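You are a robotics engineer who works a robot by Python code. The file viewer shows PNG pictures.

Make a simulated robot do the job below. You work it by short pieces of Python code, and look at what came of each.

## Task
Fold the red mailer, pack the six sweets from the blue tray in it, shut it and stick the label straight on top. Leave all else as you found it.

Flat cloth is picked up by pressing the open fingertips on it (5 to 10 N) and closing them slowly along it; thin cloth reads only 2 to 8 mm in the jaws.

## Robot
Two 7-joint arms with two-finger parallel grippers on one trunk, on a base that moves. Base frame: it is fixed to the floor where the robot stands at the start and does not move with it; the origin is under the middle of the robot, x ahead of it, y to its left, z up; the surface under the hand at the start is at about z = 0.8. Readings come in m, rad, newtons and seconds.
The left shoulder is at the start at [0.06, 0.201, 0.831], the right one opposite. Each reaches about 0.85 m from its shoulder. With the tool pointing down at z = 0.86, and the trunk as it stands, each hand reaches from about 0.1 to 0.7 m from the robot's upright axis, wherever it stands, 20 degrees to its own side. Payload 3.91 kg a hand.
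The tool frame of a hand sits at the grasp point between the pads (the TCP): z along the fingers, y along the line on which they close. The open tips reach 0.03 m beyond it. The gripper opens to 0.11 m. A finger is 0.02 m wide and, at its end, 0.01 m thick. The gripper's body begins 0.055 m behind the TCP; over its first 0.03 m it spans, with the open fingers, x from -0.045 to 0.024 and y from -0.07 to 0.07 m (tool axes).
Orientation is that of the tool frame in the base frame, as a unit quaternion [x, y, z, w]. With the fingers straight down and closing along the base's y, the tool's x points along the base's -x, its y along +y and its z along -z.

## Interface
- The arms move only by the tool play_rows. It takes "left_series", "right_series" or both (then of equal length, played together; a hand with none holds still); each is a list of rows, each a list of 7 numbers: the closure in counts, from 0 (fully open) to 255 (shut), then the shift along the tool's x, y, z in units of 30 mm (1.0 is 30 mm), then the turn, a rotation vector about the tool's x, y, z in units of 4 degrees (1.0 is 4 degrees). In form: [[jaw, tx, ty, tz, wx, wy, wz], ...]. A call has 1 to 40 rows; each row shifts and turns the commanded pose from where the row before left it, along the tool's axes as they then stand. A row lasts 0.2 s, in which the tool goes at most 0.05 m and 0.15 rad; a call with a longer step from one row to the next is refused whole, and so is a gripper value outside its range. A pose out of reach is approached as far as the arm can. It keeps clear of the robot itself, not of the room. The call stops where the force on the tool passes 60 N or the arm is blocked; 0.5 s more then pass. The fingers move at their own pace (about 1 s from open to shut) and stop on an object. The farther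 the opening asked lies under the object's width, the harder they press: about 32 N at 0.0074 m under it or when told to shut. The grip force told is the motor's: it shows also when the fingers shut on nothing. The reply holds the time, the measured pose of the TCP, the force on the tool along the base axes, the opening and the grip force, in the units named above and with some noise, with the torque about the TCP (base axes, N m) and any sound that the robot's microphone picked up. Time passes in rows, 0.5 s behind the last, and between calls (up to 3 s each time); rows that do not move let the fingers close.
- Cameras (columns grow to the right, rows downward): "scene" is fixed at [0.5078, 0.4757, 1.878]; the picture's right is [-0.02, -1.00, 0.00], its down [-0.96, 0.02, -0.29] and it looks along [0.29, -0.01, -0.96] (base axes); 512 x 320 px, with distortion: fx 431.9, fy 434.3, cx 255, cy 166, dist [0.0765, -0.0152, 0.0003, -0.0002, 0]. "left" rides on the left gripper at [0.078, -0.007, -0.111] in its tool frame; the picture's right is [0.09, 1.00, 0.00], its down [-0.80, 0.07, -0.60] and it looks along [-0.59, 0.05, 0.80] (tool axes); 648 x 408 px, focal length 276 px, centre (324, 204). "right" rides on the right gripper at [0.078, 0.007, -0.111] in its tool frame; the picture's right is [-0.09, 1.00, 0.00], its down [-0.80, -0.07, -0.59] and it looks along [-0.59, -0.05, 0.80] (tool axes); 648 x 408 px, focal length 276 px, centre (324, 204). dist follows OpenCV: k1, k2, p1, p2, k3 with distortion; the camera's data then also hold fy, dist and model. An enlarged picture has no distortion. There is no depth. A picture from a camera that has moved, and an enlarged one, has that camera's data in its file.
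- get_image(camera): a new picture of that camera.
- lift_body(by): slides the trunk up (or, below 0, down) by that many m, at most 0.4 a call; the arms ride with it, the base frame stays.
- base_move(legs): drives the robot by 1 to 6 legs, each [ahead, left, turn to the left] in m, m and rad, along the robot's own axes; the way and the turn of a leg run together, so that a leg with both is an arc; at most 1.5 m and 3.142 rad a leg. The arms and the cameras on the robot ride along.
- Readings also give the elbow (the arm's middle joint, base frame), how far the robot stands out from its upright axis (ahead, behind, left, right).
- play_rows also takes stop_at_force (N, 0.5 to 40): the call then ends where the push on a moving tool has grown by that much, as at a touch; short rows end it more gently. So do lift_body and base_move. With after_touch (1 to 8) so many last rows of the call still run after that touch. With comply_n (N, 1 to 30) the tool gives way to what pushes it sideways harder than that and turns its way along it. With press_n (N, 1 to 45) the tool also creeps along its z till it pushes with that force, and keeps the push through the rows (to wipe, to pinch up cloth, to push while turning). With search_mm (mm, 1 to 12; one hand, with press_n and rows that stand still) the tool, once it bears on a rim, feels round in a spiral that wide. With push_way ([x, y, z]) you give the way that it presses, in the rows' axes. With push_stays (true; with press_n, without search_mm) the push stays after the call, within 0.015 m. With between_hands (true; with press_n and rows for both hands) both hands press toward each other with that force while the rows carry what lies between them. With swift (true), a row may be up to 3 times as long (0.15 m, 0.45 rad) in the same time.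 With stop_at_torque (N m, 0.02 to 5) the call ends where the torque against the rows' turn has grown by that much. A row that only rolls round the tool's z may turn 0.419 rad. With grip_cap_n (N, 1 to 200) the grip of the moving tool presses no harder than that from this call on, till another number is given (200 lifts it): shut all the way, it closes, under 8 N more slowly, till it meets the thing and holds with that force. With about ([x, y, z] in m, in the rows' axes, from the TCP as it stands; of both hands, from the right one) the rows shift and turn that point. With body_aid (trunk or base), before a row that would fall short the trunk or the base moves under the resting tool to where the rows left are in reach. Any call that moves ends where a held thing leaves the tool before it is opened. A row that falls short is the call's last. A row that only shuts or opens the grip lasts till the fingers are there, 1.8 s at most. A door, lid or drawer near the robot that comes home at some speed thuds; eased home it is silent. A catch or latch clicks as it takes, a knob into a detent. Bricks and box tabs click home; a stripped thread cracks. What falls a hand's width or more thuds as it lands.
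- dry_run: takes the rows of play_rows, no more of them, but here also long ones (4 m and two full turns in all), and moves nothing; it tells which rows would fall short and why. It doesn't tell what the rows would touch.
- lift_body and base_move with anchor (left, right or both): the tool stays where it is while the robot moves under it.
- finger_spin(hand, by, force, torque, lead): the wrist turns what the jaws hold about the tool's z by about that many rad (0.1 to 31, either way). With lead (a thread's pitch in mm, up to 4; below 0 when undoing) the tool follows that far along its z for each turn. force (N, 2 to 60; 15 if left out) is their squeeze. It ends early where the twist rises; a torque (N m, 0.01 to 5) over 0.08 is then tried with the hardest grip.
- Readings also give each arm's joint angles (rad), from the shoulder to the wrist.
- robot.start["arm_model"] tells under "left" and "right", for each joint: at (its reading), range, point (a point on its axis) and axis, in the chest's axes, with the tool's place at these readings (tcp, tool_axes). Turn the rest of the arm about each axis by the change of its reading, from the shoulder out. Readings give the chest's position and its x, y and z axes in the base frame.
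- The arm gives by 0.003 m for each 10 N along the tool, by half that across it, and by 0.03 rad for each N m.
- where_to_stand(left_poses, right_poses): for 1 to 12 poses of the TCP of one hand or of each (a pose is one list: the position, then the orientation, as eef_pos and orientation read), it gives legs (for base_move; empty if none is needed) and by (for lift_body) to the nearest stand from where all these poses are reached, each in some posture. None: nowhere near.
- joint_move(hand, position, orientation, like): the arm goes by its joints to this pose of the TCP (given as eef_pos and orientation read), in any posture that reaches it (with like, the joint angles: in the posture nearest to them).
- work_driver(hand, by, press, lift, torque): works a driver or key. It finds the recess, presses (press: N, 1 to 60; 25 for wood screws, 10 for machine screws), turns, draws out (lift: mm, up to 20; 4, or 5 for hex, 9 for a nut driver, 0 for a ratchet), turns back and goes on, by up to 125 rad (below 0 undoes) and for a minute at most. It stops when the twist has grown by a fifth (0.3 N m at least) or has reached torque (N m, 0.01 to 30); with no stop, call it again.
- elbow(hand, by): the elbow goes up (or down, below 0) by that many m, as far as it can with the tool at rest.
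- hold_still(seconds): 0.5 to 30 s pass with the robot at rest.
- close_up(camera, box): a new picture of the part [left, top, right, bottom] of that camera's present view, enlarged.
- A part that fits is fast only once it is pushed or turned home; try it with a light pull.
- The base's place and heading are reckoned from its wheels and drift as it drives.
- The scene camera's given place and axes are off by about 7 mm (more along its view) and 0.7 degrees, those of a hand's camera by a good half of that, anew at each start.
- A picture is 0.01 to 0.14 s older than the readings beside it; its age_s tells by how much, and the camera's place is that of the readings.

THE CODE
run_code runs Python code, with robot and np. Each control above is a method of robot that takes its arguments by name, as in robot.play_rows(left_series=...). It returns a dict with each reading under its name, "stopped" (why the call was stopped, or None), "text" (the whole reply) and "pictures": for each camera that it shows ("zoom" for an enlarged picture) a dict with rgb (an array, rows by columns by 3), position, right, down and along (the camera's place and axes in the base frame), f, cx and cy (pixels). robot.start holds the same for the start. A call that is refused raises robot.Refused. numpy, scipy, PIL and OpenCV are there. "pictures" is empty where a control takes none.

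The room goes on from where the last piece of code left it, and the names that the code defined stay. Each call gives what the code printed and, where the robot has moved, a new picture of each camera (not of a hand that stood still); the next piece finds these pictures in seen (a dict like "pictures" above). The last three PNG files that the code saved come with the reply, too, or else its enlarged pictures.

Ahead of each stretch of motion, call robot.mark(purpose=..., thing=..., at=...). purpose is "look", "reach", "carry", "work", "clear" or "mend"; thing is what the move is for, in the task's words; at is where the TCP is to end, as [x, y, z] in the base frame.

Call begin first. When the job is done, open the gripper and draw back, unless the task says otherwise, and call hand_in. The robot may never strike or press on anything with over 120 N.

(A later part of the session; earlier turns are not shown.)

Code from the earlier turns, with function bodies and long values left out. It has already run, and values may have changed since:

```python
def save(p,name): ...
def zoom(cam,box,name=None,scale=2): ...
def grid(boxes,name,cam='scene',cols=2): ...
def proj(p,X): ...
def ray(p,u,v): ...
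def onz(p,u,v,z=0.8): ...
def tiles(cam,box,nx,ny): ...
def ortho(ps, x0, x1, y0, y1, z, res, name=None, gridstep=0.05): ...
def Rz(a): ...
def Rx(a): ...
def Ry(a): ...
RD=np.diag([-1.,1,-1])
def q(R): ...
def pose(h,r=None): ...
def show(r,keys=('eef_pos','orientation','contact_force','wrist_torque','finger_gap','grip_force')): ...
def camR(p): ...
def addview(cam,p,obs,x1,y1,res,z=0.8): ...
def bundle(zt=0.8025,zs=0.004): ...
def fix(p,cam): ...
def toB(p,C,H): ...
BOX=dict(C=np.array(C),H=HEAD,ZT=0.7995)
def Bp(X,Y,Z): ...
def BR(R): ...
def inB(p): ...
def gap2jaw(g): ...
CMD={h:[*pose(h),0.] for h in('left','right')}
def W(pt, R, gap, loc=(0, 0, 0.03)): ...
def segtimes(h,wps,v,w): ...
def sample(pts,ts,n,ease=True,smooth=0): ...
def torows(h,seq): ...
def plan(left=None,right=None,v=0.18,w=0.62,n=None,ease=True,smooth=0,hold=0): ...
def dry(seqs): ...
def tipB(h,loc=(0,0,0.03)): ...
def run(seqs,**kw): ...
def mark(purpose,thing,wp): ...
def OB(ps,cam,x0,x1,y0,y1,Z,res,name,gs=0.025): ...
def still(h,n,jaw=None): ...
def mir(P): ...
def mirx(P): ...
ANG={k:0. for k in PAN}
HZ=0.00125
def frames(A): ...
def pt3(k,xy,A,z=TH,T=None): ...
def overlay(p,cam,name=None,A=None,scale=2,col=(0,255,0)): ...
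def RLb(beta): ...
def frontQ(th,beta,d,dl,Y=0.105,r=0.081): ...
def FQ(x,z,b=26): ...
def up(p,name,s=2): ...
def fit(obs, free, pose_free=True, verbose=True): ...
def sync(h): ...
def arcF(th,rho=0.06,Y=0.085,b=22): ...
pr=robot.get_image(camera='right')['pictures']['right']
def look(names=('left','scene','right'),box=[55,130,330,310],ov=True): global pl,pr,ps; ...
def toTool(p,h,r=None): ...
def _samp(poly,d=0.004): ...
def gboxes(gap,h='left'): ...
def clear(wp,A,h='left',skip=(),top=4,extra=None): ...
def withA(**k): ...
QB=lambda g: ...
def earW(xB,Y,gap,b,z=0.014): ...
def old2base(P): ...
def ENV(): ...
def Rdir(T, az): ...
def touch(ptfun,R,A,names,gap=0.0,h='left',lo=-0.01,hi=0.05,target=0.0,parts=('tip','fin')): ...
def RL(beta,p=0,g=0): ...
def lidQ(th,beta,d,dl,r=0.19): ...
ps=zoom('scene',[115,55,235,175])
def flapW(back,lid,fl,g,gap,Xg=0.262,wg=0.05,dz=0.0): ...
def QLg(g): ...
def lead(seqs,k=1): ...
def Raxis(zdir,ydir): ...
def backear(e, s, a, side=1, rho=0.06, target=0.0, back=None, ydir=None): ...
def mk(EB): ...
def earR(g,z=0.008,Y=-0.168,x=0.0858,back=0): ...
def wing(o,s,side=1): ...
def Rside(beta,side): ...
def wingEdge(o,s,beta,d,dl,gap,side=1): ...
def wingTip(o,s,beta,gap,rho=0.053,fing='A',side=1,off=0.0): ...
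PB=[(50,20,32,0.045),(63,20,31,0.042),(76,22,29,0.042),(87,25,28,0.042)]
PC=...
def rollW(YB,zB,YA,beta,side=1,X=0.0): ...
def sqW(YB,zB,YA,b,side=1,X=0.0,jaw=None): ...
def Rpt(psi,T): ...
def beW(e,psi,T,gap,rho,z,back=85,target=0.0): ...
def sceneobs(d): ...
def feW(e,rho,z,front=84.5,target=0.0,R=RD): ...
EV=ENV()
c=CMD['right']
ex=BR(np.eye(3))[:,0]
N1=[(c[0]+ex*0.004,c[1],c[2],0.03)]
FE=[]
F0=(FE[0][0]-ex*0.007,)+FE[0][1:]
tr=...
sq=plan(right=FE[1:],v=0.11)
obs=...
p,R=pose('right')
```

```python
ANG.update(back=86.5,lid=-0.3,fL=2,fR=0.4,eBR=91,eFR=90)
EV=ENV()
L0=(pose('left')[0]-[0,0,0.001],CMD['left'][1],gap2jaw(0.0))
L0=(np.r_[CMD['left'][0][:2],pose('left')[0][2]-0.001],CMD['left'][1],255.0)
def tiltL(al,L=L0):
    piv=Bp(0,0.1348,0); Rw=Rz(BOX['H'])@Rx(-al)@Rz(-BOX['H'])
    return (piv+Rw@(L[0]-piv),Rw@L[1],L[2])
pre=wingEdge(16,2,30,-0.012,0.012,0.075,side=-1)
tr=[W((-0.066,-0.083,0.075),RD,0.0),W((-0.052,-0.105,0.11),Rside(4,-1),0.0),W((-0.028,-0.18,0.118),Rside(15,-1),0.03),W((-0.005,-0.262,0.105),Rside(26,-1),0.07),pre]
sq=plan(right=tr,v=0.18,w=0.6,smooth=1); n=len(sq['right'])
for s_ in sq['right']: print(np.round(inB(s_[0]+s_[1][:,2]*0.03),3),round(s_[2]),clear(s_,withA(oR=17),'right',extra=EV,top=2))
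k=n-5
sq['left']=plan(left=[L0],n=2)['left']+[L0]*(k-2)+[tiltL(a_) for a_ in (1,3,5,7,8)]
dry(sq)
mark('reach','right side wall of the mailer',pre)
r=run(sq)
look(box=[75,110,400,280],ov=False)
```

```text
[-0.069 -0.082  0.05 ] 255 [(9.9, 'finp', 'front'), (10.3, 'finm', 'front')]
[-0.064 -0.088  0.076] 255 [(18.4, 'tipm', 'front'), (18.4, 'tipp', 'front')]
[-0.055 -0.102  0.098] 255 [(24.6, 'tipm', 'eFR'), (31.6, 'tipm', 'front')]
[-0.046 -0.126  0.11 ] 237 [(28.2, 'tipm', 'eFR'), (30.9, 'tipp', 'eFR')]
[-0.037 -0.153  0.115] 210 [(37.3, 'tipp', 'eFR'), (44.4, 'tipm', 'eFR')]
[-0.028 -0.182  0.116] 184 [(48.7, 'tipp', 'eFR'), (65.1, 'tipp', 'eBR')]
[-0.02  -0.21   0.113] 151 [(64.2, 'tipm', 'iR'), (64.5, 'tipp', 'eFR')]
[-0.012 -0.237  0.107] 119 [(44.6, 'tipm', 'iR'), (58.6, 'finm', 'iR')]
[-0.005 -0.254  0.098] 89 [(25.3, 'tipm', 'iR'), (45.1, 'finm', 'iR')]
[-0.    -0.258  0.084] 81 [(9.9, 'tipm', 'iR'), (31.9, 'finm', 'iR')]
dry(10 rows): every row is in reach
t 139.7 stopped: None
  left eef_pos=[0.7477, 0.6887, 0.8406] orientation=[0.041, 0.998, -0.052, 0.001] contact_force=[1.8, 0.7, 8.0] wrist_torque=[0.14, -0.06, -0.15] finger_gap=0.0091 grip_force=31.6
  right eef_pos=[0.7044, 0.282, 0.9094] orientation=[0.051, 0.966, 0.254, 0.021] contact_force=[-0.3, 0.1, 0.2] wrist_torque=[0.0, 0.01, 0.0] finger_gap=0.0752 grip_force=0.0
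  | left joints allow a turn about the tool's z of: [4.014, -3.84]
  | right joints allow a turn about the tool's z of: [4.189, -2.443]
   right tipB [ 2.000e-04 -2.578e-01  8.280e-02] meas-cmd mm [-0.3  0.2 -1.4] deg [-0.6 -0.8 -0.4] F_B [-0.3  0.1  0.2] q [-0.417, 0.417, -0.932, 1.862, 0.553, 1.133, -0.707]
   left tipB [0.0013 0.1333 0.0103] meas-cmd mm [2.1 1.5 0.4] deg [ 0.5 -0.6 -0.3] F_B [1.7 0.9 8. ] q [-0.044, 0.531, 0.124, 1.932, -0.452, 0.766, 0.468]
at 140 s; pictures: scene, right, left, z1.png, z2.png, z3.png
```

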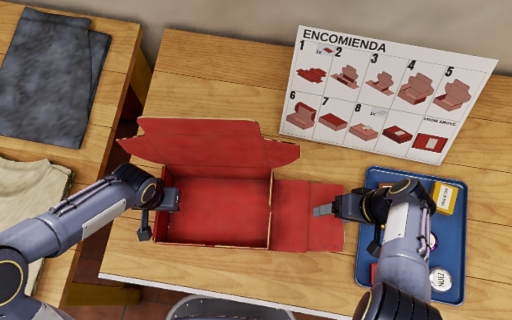

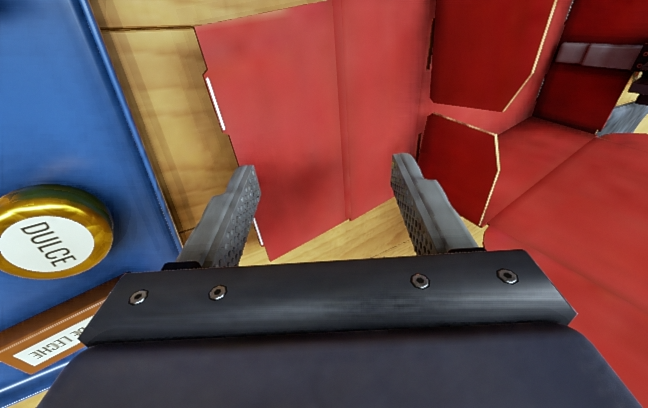

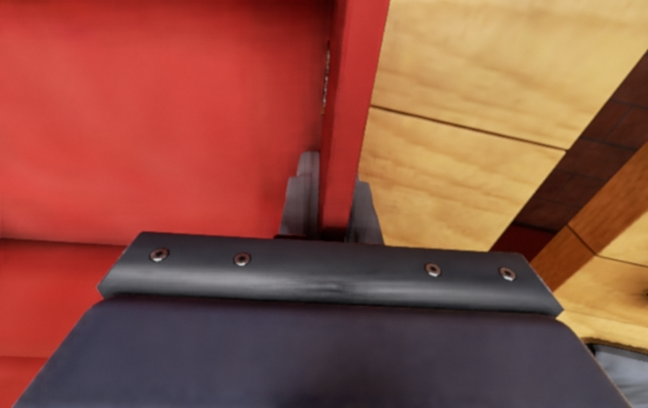

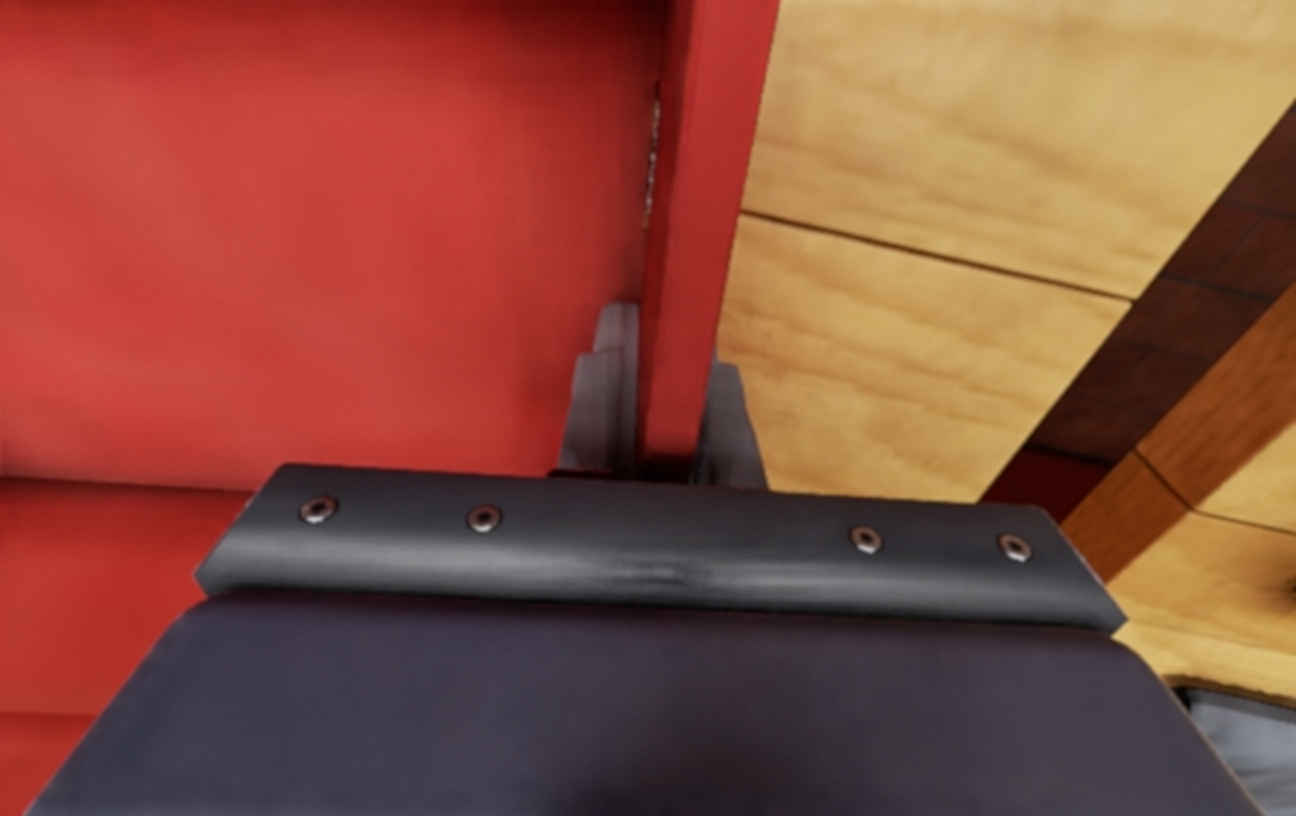

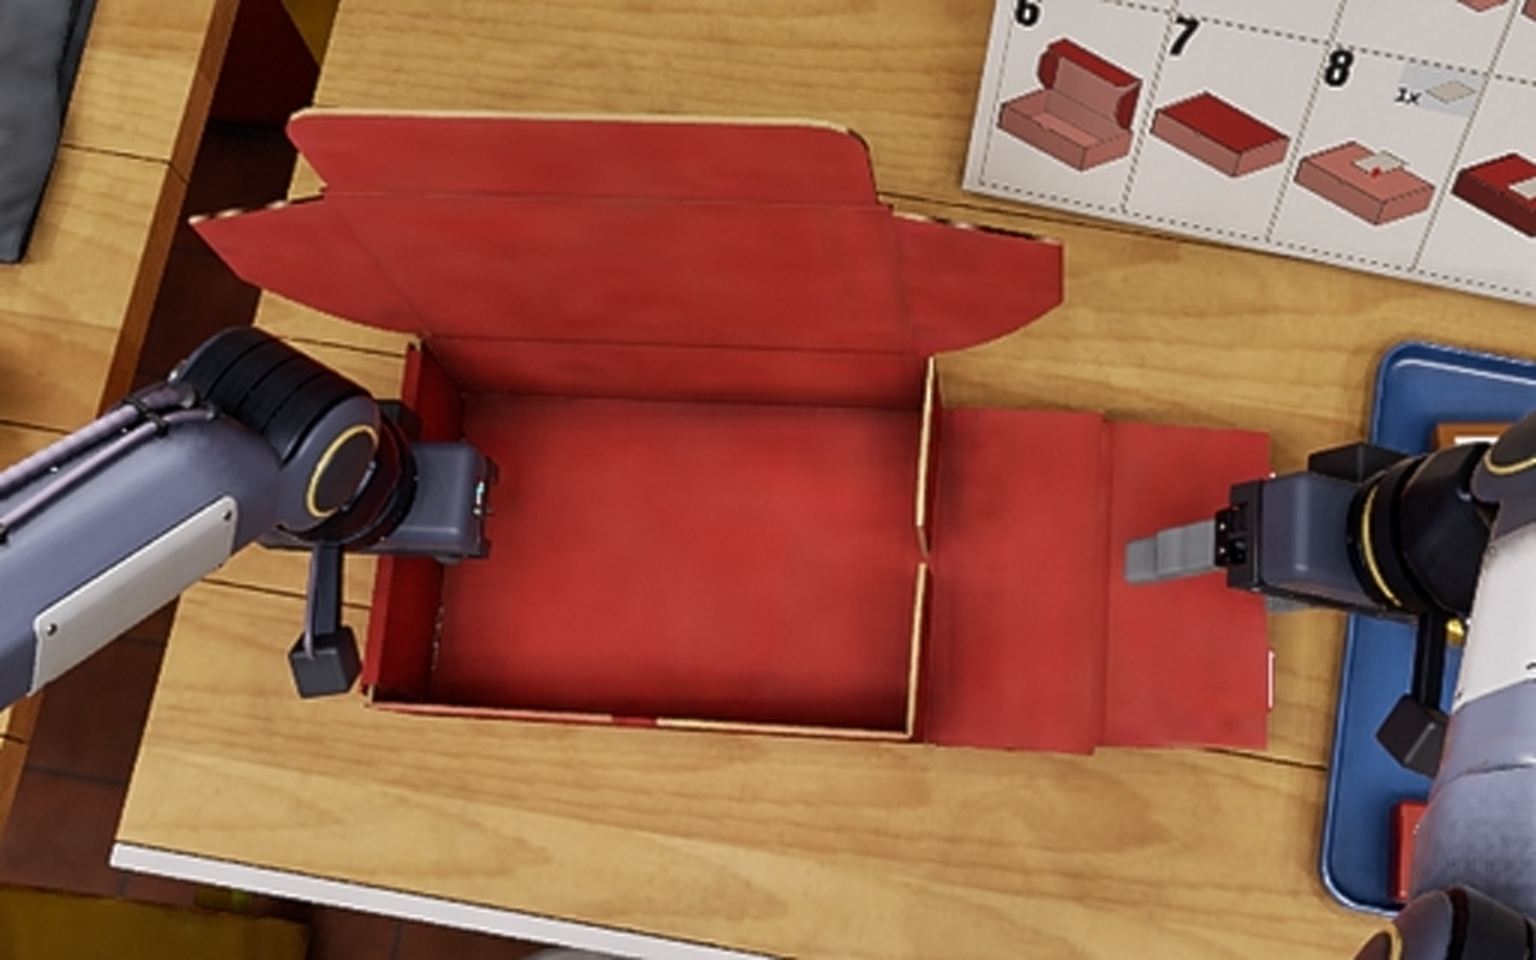

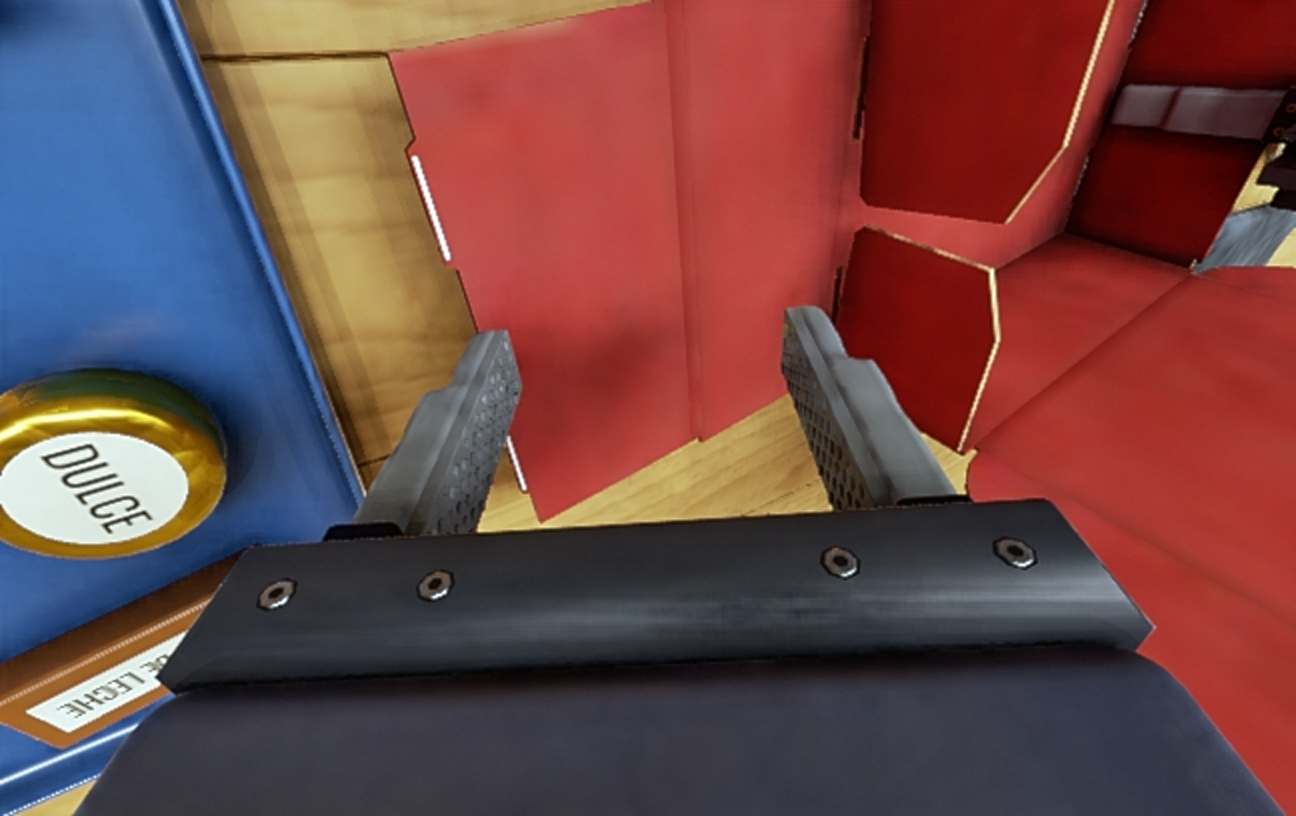

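```python
def tri(*obs):
    A_=np.zeros((3,3)); b_=np.zeros(3); L=[]
    for p,cam,uv,s in obs:
        pc=toB(fix(p,cam),BOX['C'],BOX['H']); uv=(np.array(uv)+.5)/s-.5; d=ray(pc,*uv); d=d/np.linalg.norm(d); M=np.eye(3)-np.outer(d,d); A_+=M; b_+=M@pc['position']; L.append((M,pc['position']))
    P=np.linalg.solve(A_,b_); return np.round(P-[0,0,BOX['ZT']],4),[round(float(np.linalg.norm(M@(P-o)))*1000,1) for M,o in L]
print('front corner',tri((pr,'right',(388,54),2),(ps,'scene',(1267,747),3)))
print('back corner',tri((pr,'right',(541,522),2),(ps,'scene',(1270,434),3)))
print('oR back',tri((pr,'right',(702,443),2),(ps,'scene',(1104,414),3)))
print('ear F top end',tri((pr,'right',(1006,222),2),(ps,'scene',(923,564),3)))
print('ear B top end',tri((pr,'right',(991,269),2),(ps,'scene',(925,556),3)))
print('A tip',tipB('right',(0,-0.0376,0.03)))
```

```text
front corner (array([-0.0754, -0.2977,  0.0566]), [0.2, 0.2])
back corner (array([ 0.0855, -0.2958,  0.0479]), [2.1, 2.1])
oR back (array([ 0.0914, -0.2114,  0.0395]), [1.4, 1.4])
ear F top end (array([-0.0074, -0.1218,  0.0988]), [0.6, 0.6])
ear B top end (array([ 0.0022, -0.1244,  0.0998]), [5.4, 5.4])
A tip [ 2.000e-04 -2.906e-01  6.430e-02]
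at 140 s; pictures: none, as the robot has not moved
```

```python
Ew=Bp(0.004,-0.297,0.050)
L1=(L0[0]-[0,0,0.001],L0[1],255.0)
BOX['C']=Bp(0.0022,0.0015,0)[:2]; BOX['H']=-5.35
EV=ENV()
def hookW(E,beta,d,dl,gap):
    R=BR(Rside(beta,-1)); return (E+d*R[:,2]+dl*R[:,1]-R@np.array([0,-gap/2,0.03]),R,gap2jaw(gap))
H1=[hookW(Ew,30,-0.009,-0.007,0.075),hookW(Ew,31,0.008,-0.007,0.075),hookW(Ew,31,0.027,-0.004,0.075)]
for w_ in H1: print(clear(w_,withA(oR=17.5),'right',extra=EV))
sq=plan(right=H1,v=0.08); dry(sq)
mark('reach','right side wall of the mailer',H1[-1])
r=run(sq)
H2=[hookW(Ew+[0,0,0.002],31,0.028,0.001,0.073),wingEdge(14,15,31,0.027,0.0025,0.07,-1),wingEdge(25,19,33,0.027,0.002,0.06,-1),wingEdge(37,20,33,0.027,0.001,0.05,-1)]
H2[0]=H2[0]+(0.03,); H2[1]=H2[1]+(0.025,); H2[2]=H2[2]+(0.05,)
sq=lead(plan(right=H2,v=0.07,ease=False),1); n=len(sq['right']); print(n)
al=[8,6.5,4.5,2.5,1,0]+[0]*(n-6)
sq['left']=[tiltL(a_,L1) for a_ in al]
for s_,a_ in zip(sq['right'],al): print(a_,np.round(inB(s_[0]+s_[1]@[0,-0.11*(1-s_[2]/255)/2,0.03]),4))
dry(sq)
mark('work','right side wall of the mailer',H2[-1])
r=run(sq)
ANG.update(oR=37,sR=10,iR=10)
look(box=[75,110,350,280],ov=True)
```

```text
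[(14.2, 'tipm', 'iR'), (32.7, 'finm', 'iR'), (41.4, 'finm', 'tray'), (42.6, 'tipm', 'tray')]
[(10.7, 'tipm', 'iR'), (17.8, 'finm', 'iR'), (34.4, 'tipm', 'table'), (38.9, 'finm', 'tray')]
[(7.7, 'finm', 'iR'), (8.6, 'tipm', 'iR'), (19.6, 'tipm', 'table'), (31.0, 'tipp', 'iR')]
dry(5 rows): every row is in reach
t 141.1 stopped: None
  left eef_pos=[0.7475, 0.6886, 0.8406] orientation=[0.04, 0.998, -0.052, 0.001] contact_force=[-0.6, 0.6, 8.0] wrist_torque=[0.12, -0.34, -0.04] finger_gap=0.0091 grip_force=31.9
  right eef_pos=[0.7086, 0.2849, 0.8679] orientation=[0.045, 0.963, 0.264, 0.016] contact_force=[-0.7, -0.3, -0.3] wrist_torque=[0.01, 0.01, 0.01] finger_gap=0.0752 grip_force=0.0
  | right joints allow a turn about the tool's z of: [4.189, -2.443]
   right tipB [-0.001  -0.2555  0.0416] meas-cmd mm [-0.1  0.5 -2.4] deg [-0.4 -0.4 -0.1] F_B [-0.7 -0.4 -0.3] q [-0.319, 0.525, -0.876, 1.876, 0.656, 1.084, -0.833]
9
8 [-0.0009 -0.2822  0.0294]
6.5 [-0.0005 -0.2784  0.0334]
4.5 [-2.000e-04 -2.742e-01  3.770e-02]
2.5 [-0.     -0.2691  0.0451]
1 [ 0.     -0.2636  0.055 ]
0 [ 0.     -0.2581  0.065 ]
0 [-0.     -0.2512  0.0758]
0 [-0.     -0.2408  0.0881]
0 [-0.     -0.2324  0.0992]
dry(9 rows): every row is in reach
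t 143.4 stopped: None
  left eef_pos=[0.7458, 0.6827, 0.841] orientation=[0.041, 0.999, 0.006, 0.005] contact_force=[-1.2, 1.9, 8.2] wrist_torque=[-0.84, -0.46, -0.01] finger_gap=0.0091 grip_force=31.6
  right eef_pos=[0.7131, 0.3288, 0.9355] orientation=[0.047, 0.959, 0.278, 0.019] contact_force=[0.5, -1.3, -0.6] wrist_torque=[-0.01, 0.01, 0.03] finger_gap=0.0496 grip_force=0.8
  | left joints allow a turn about the tool's z of: [4.014, -3.84]
  | right joints allow a turn about the tool's z of: [4.014, -2.618]
   right tipB [-0.0004 -0.2106  0.1097] meas-cmd mm [-0.7  1.1 -3. ] deg [-0.7 -0.5 -0.4] F_B [ 0.6 -1.2 -0.6] q [-0.543, 0.382, -0.922, 1.868, 0.569, 1.152, -0.581]
   left tipB [-0.0009  0.1291  0.0105] meas-cmd mm [0.7 1.  2.2] deg [-0.8 -0.5 -0.3] F_B [-1.4  1.8  8.2] q [-0.143, 0.559, 0.091, 1.925, -0.569, 0.817, 0.625]
at 143 s; pictures: scene, right, left, z1.png, z2.png, z3.png
```

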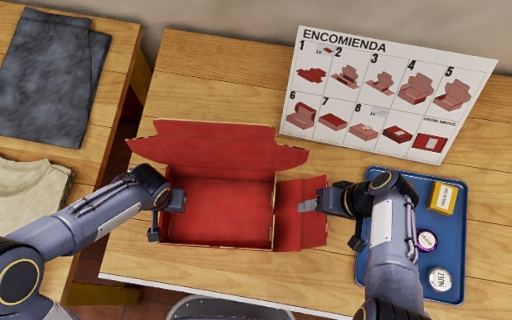

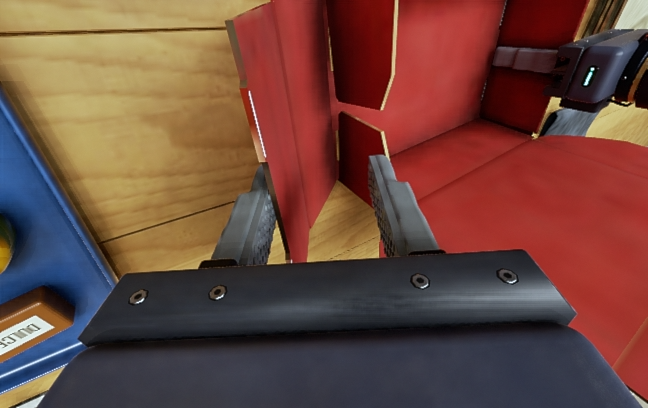

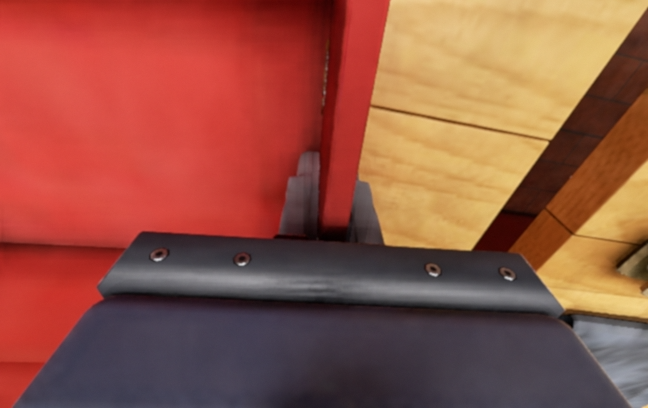

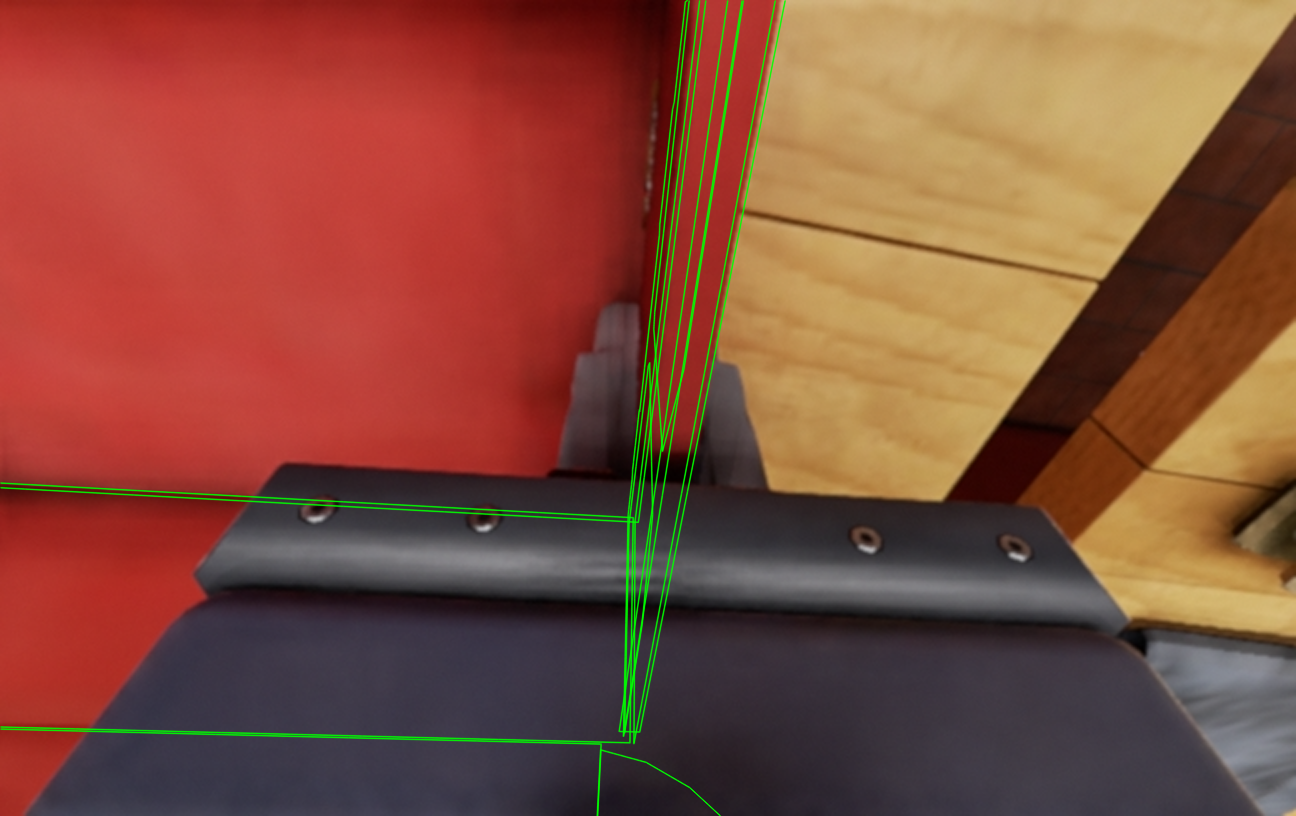

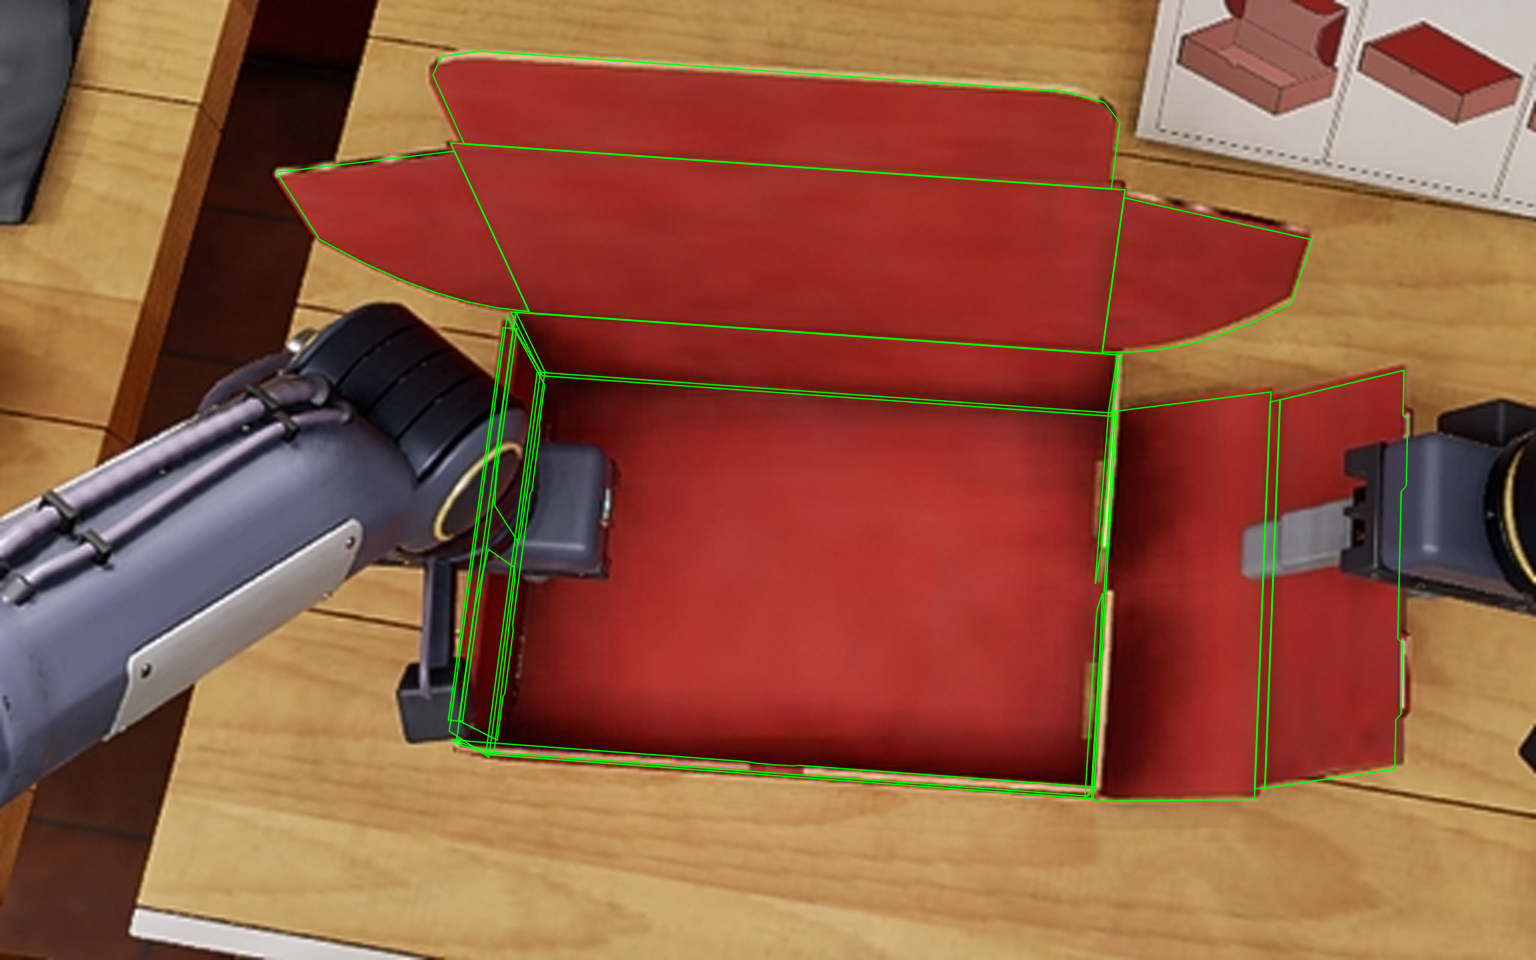

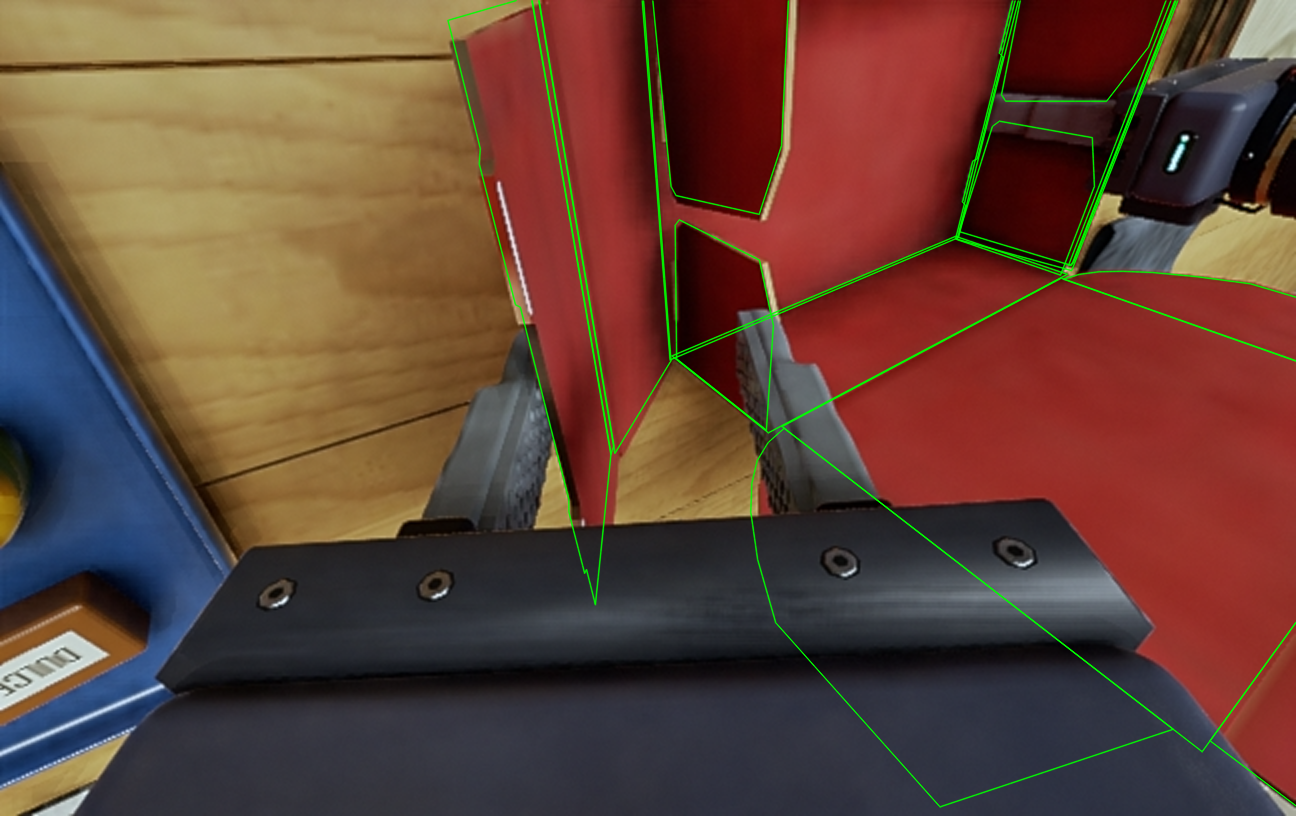

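```python
BOX['C']=Bp(0.0005,-0.0012,0)[:2]; BOX['H']=-5.1
EV=ENV()
def upz(w_,dz): return (w_[0]+[0,0,dz],)+tuple(w_[1:])
WB=[upz(wingTip(o,s,b,g,side=-1),0.002) for o,s,b,g in PB+PC]
for w_,p_ in zip(WB,PB+PC): print(p_,np.round(inB(w_[0]+w_[1][:,2]*0.03),4),clear(w_,wing(p_[0],p_[1],-1),'right',extra=EV,top=4))
sq=lead(plan(right=WB,v=0.08,w=0.4),1); dry(sq)
mark('work','right side wall of the mailer',WB[-1])
r=run(sq)
ANG.update(oR=90,sR=44,iR=44)
look(box=[75,110,350,280],ov=True)
```

```text
(50, 20, 32, 0.045) [ 0.     -0.1898  0.1329] [(-0.6, 'tipm', 'iR'), (4.2, 'finm', 'iR'), (38.1, 'finp', 'iR'), (38.1, 'tipp', 'iR')]
(63, 20, 31, 0.042) [-0.     -0.1624  0.1458] [(-0.1, 'tipm', 'iR'), (8.7, 'finm', 'iR'), (29.8, 'finp', 'iR'), (29.8, 'tipp', 'iR')]
(76, 22, 29, 0.042) [-0.     -0.1293  0.1521] [(0.4, 'tipm', 'iR'), (13.6, 'finm', 'iR'), (24.7, 'tipp', 'iR'), (24.9, 'finp', 'iR')]
(87, 25, 28, 0.042) [-0.     -0.0996  0.151 ] [(0.8, 'tipm', 'iR'), (17.7, 'finm', 'iR'), (20.5, 'tipp', 'iR'), (21.8, 'finp', 'iR')]
(90, 36, 27, 0.04) [ 0.     -0.0837  0.1442] [(1.2, 'tipm', 'iR'), (15.4, 'tipp', 'iR'), (19.8, 'finp', 'iR'), (20.9, 'finm', 'iR')]
(91, 50, 27, 0.04) [ 0.     -0.0713  0.1346] [(1.6, 'tipm', 'iR'), (13.4, 'tipp', 'iR'), (23.1, 'finm', 'iR'), (23.1, 'finp', 'iR')]
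(91, 64, 27, 0.036) [-0.     -0.0654  0.1225] [(1.6, 'tipm', 'iR'), (9.8, 'tipp', 'iR'), (23.3, 'finm', 'iR'), (26.7, 'finp', 'iR')]
(90, 77, 26, 0.022) [ 0.     -0.0686  0.1085] [(0.3, 'tipm', 'iR'), (6.9, 'tipp', 'iR'), (19.8, 'finm', 'iR'), (28.3, 'finp', 'iR')]
(90, 87, 21, 0.008) [-0.     -0.0729  0.0956] [(-0.2, 'tipm', 'iR'), (4.7, 'tipp', 'iR'), (18.0, 'finm', 'iR'), (25.4, 'finp', 'iR')]
(90, 91, 13, 0.002) [-0.     -0.0754  0.0906] [(-0.1, 'tipm', 'iR'), (2.5, 'tipp', 'iR'), (19.5, 'finm', 'iR'), (23.8, 'finp', 'iR')]
(90, 90, 5, 0.002) [-0.     -0.0754  0.0914] [(1.2, 'tipm', 'iR'), (2.2, 'tipp', 'iR'), (22.5, 'finm', 'iR'), (24.1, 'finp', 'iR')]
(90, 88, -2, 0.002) [ 0.     -0.0755  0.0932] [(1.3, 'tipp', 'iR'), (2.2, 'tipm', 'iR'), (22.8, 'finp', 'iR'), (23.9, 'finm', 'iR')]
dry(19 rows): every row is in reach
t 147.5 stopped: None
  left eef_pos=[0.7458, 0.6827, 0.841] orientation=[0.041, 0.999, 0.006, 0.005] contact_force=[0.4, 0.9, 10.9] wrist_torque=[-0.74, -0.04, -0.05] finger_gap=0.0091 grip_force=31.9
  right eef_pos=[0.73, 0.4796, 0.9202] orientation=[0.048, 0.999, -0.02, 0.005] contact_force=[-0.7, -0.2, 0.8] wrist_torque=[-0.02, 0.08, 0.01] finger_gap=0.0018 grip_force=0.1
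  | right joints allow a turn about the tool's z of: [3.491, -3.84]
   right tipB [ 0.0015 -0.075   0.0897] meas-cmd mm [ 1.2  0.6 -3.5] deg [-0.3 -0.7 -0.4] F_B [-0.7 -0.3  0.8] q [-1.175, 0.761, -0.993, 1.763, 0.281, 1.035, 0.173]
at 147 s; pictures: scene, right, z1.png, z2.png, z3.png
```

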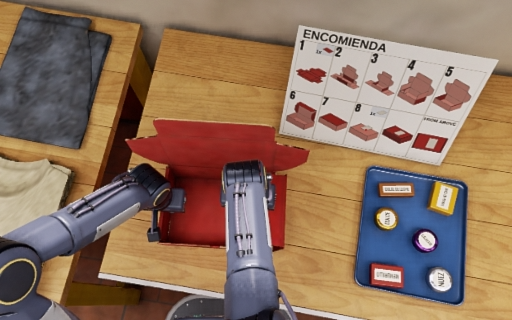

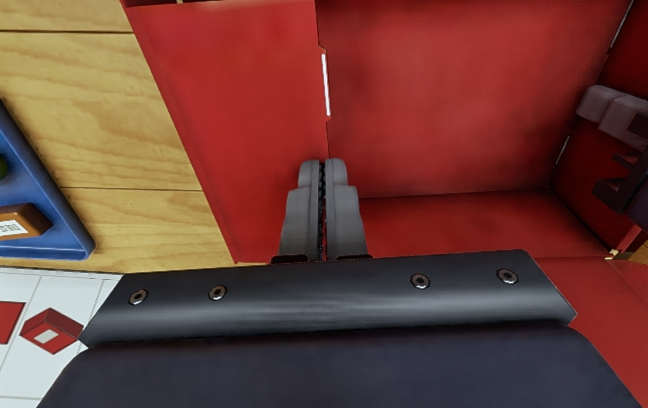

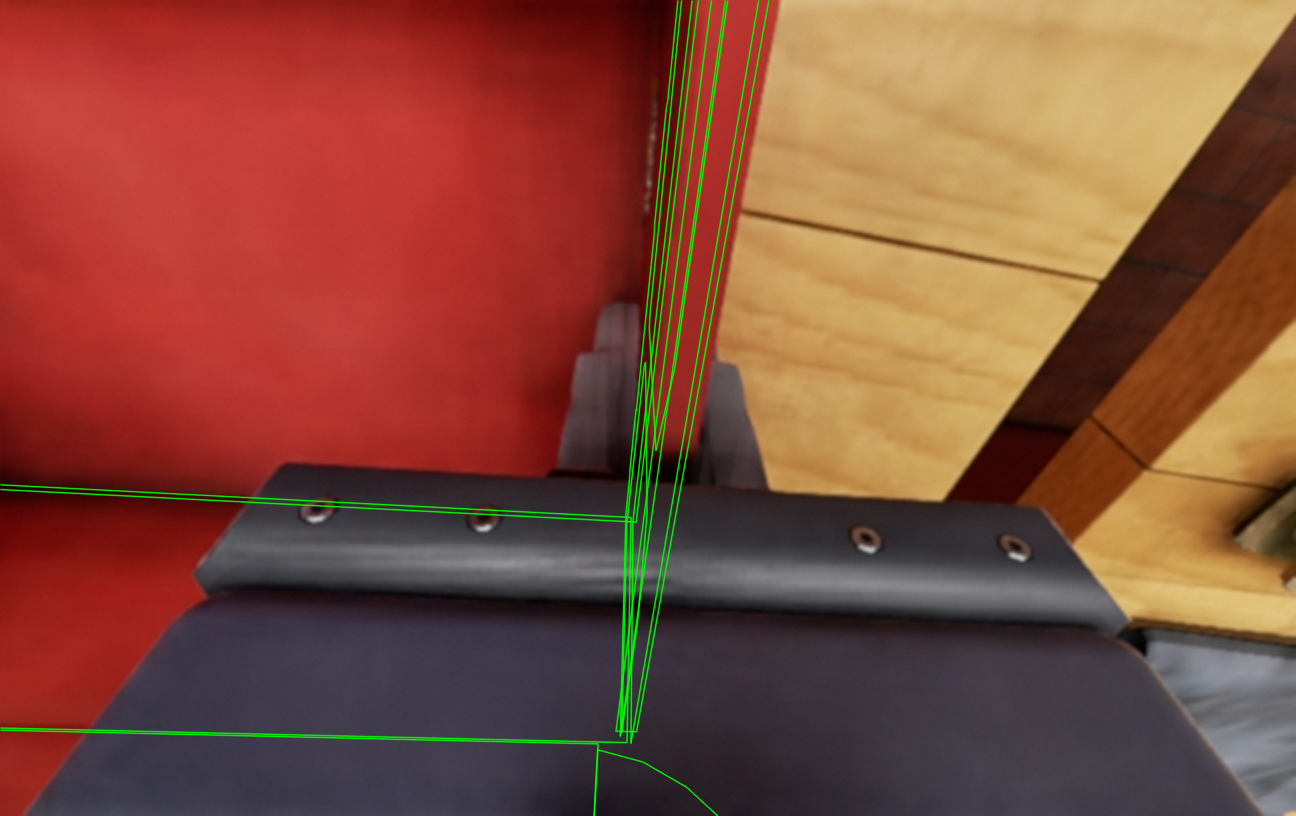

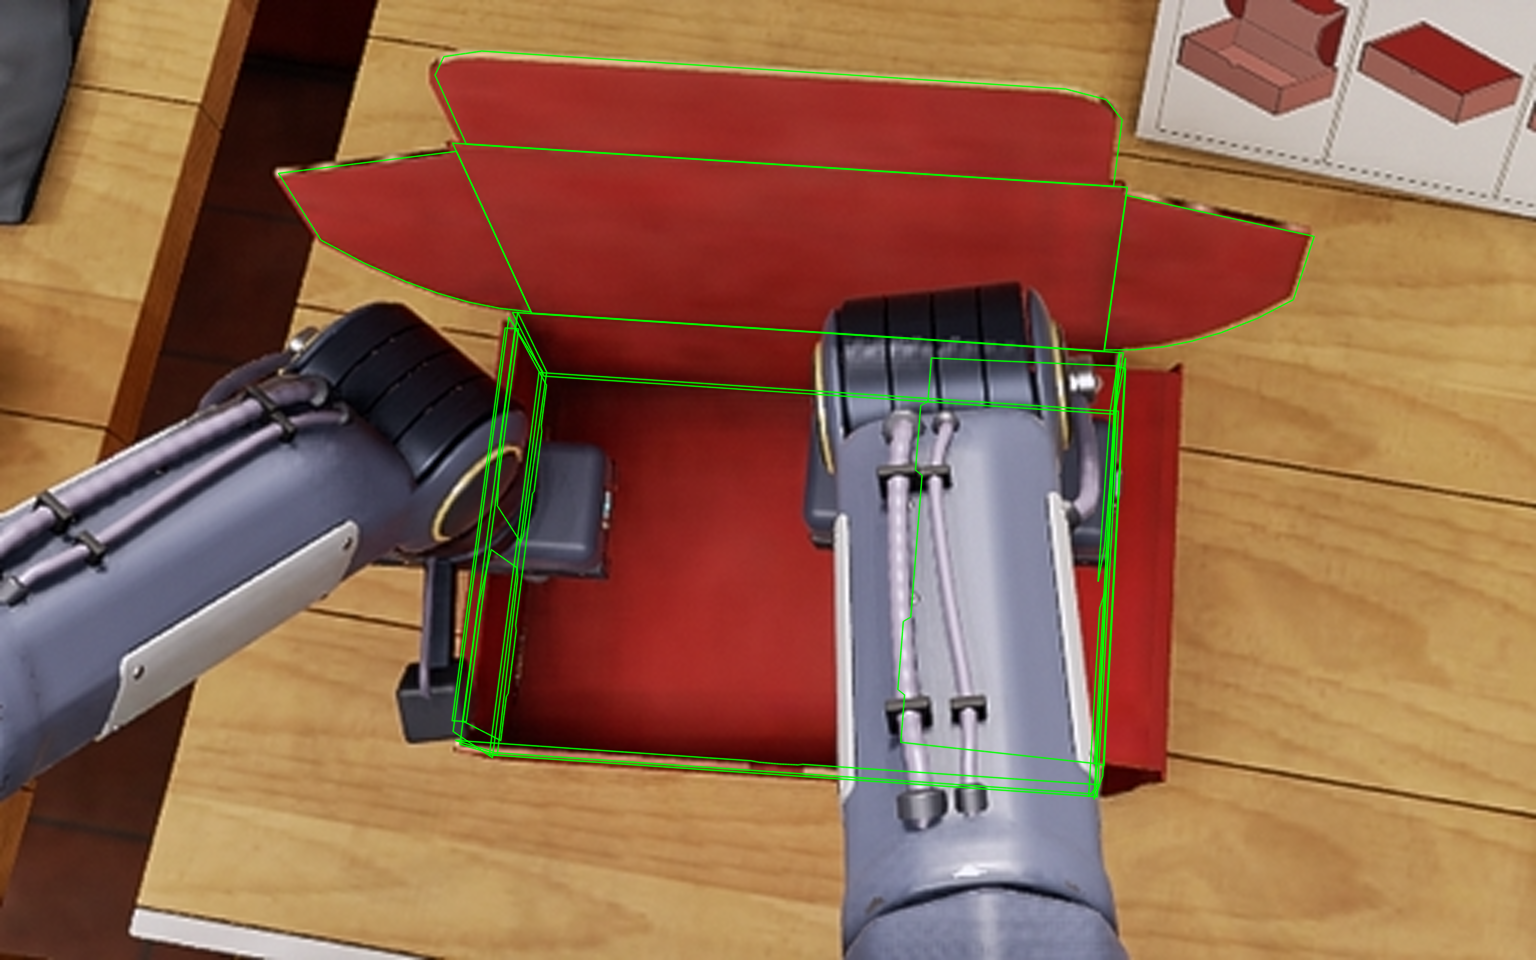

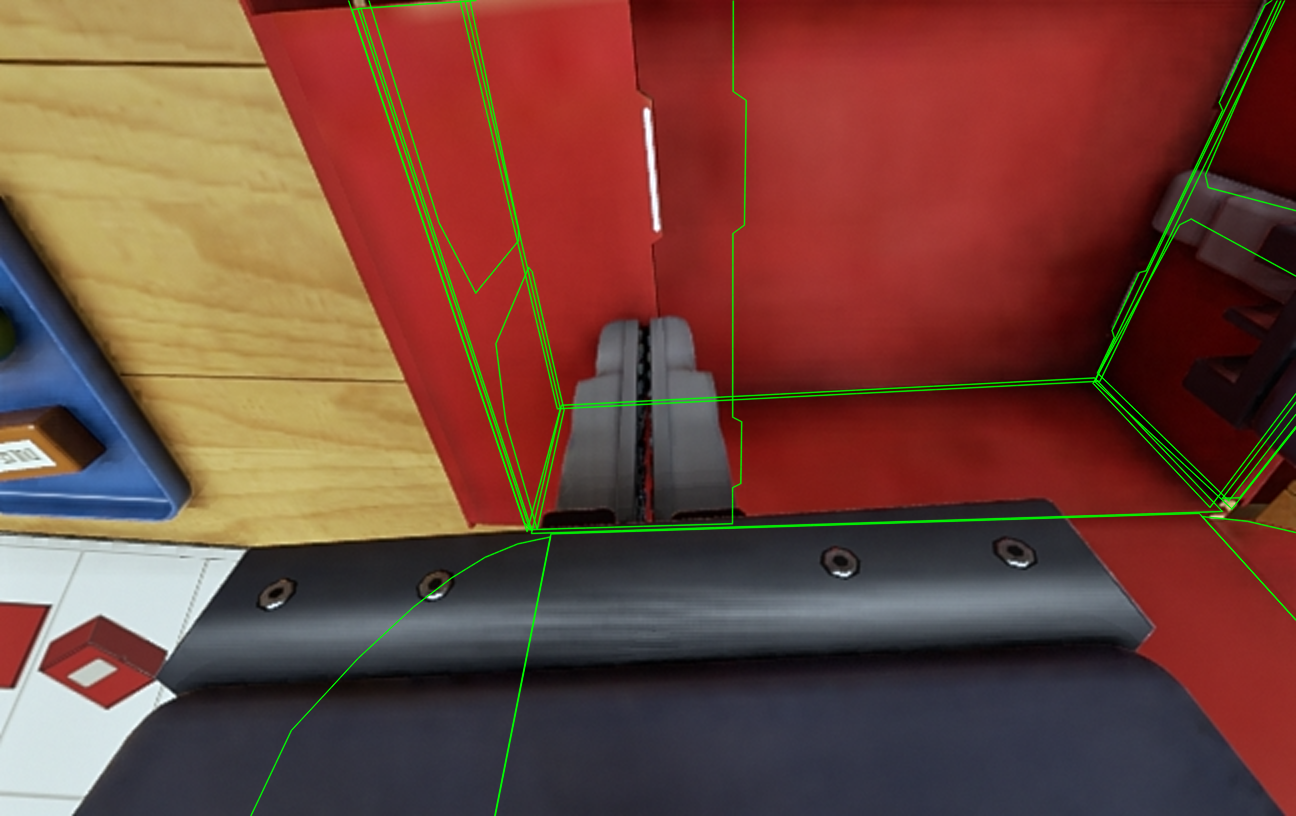

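```python
obs=[(pr,'right','iR',(-0.062,-0.3016),(638,91),2,0),(pr,'right','iR',(-0.03,-0.3016),(652,245),2,0),(pr,'right','oR',(0.0885,-0.2162),(470,526),2,0),(ps,'scene','oR',(0.0885,-0.2162),(1182,365),3,0),(ps,'scene','oR',(-0.0885,-0.2162),(1165,781),3,0)]
fit(obs,['oR','sR','iR'],pose_free=False)
print(np.round(pt3('iR',(0,-0.3016),ANG,0),4),np.round(pt3('oR',(0,-0.2162),ANG,0),4))
S1=[W((0,-0.104,0.104),Rside(7,-1),0.002)]
sq=plan(right=S1,v=0.05); dry(sq)
mark('work','right side wall of the mailer',S1[-1])
r=run(sq)
look(box=[75,110,350,280],ov=False)
```

```text
shift mm [-0.  0.] dH -0.0 {'oR': np.float64(74.3), 'sR': np.float64(97.2), 'iR': np.float64(3.0)} res mm [-0.1  2.2 -0.4 -1.1 -0.1  0.2  0.2 -0.5 -0.9 -0. ]
{'C': array([0.73539334, 0.55317659]), 'H': np.float64(-5.1001949356004985), 'ZT': 0.8005}
[ 0.     -0.0711  0.0907] [ 0.     -0.1571  0.0805]
dry(5 rows): every row is in reach
t 149.4 stopped: None
  left eef_pos=[0.7458, 0.6827, 0.841] orientation=[0.041, 0.999, 0.006, 0.005] contact_force=[0.3, 2.3, 9.1] wrist_torque=[-0.78, 0.03, -0.05] finger_gap=0.0091 grip_force=32.1
  right eef_pos=[0.7251, 0.4478, 0.9309] orientation=[0.047, 0.997, 0.055, 0.008] contact_force=[-0.3, 0.5, 1.5] wrist_torque=[0.03, 0.01, 0.02] finger_gap=0.0019 grip_force=0.5
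  | right joints allow a turn about the tool's z of: [3.665, -3.491]
   right tipB [-0.0005 -0.1026  0.1006] meas-cmd mm [-0.7  1.9 -3.4] deg [-0.7 -0.6 -0.3] F_B [-0.3  0.5  1.5] q [-1.096, 0.618, -1.007, 1.831, 0.326, 1.002, 0.028]
at 149 s; pictures: scene, right, z1.png, z2.png, z3.png
```

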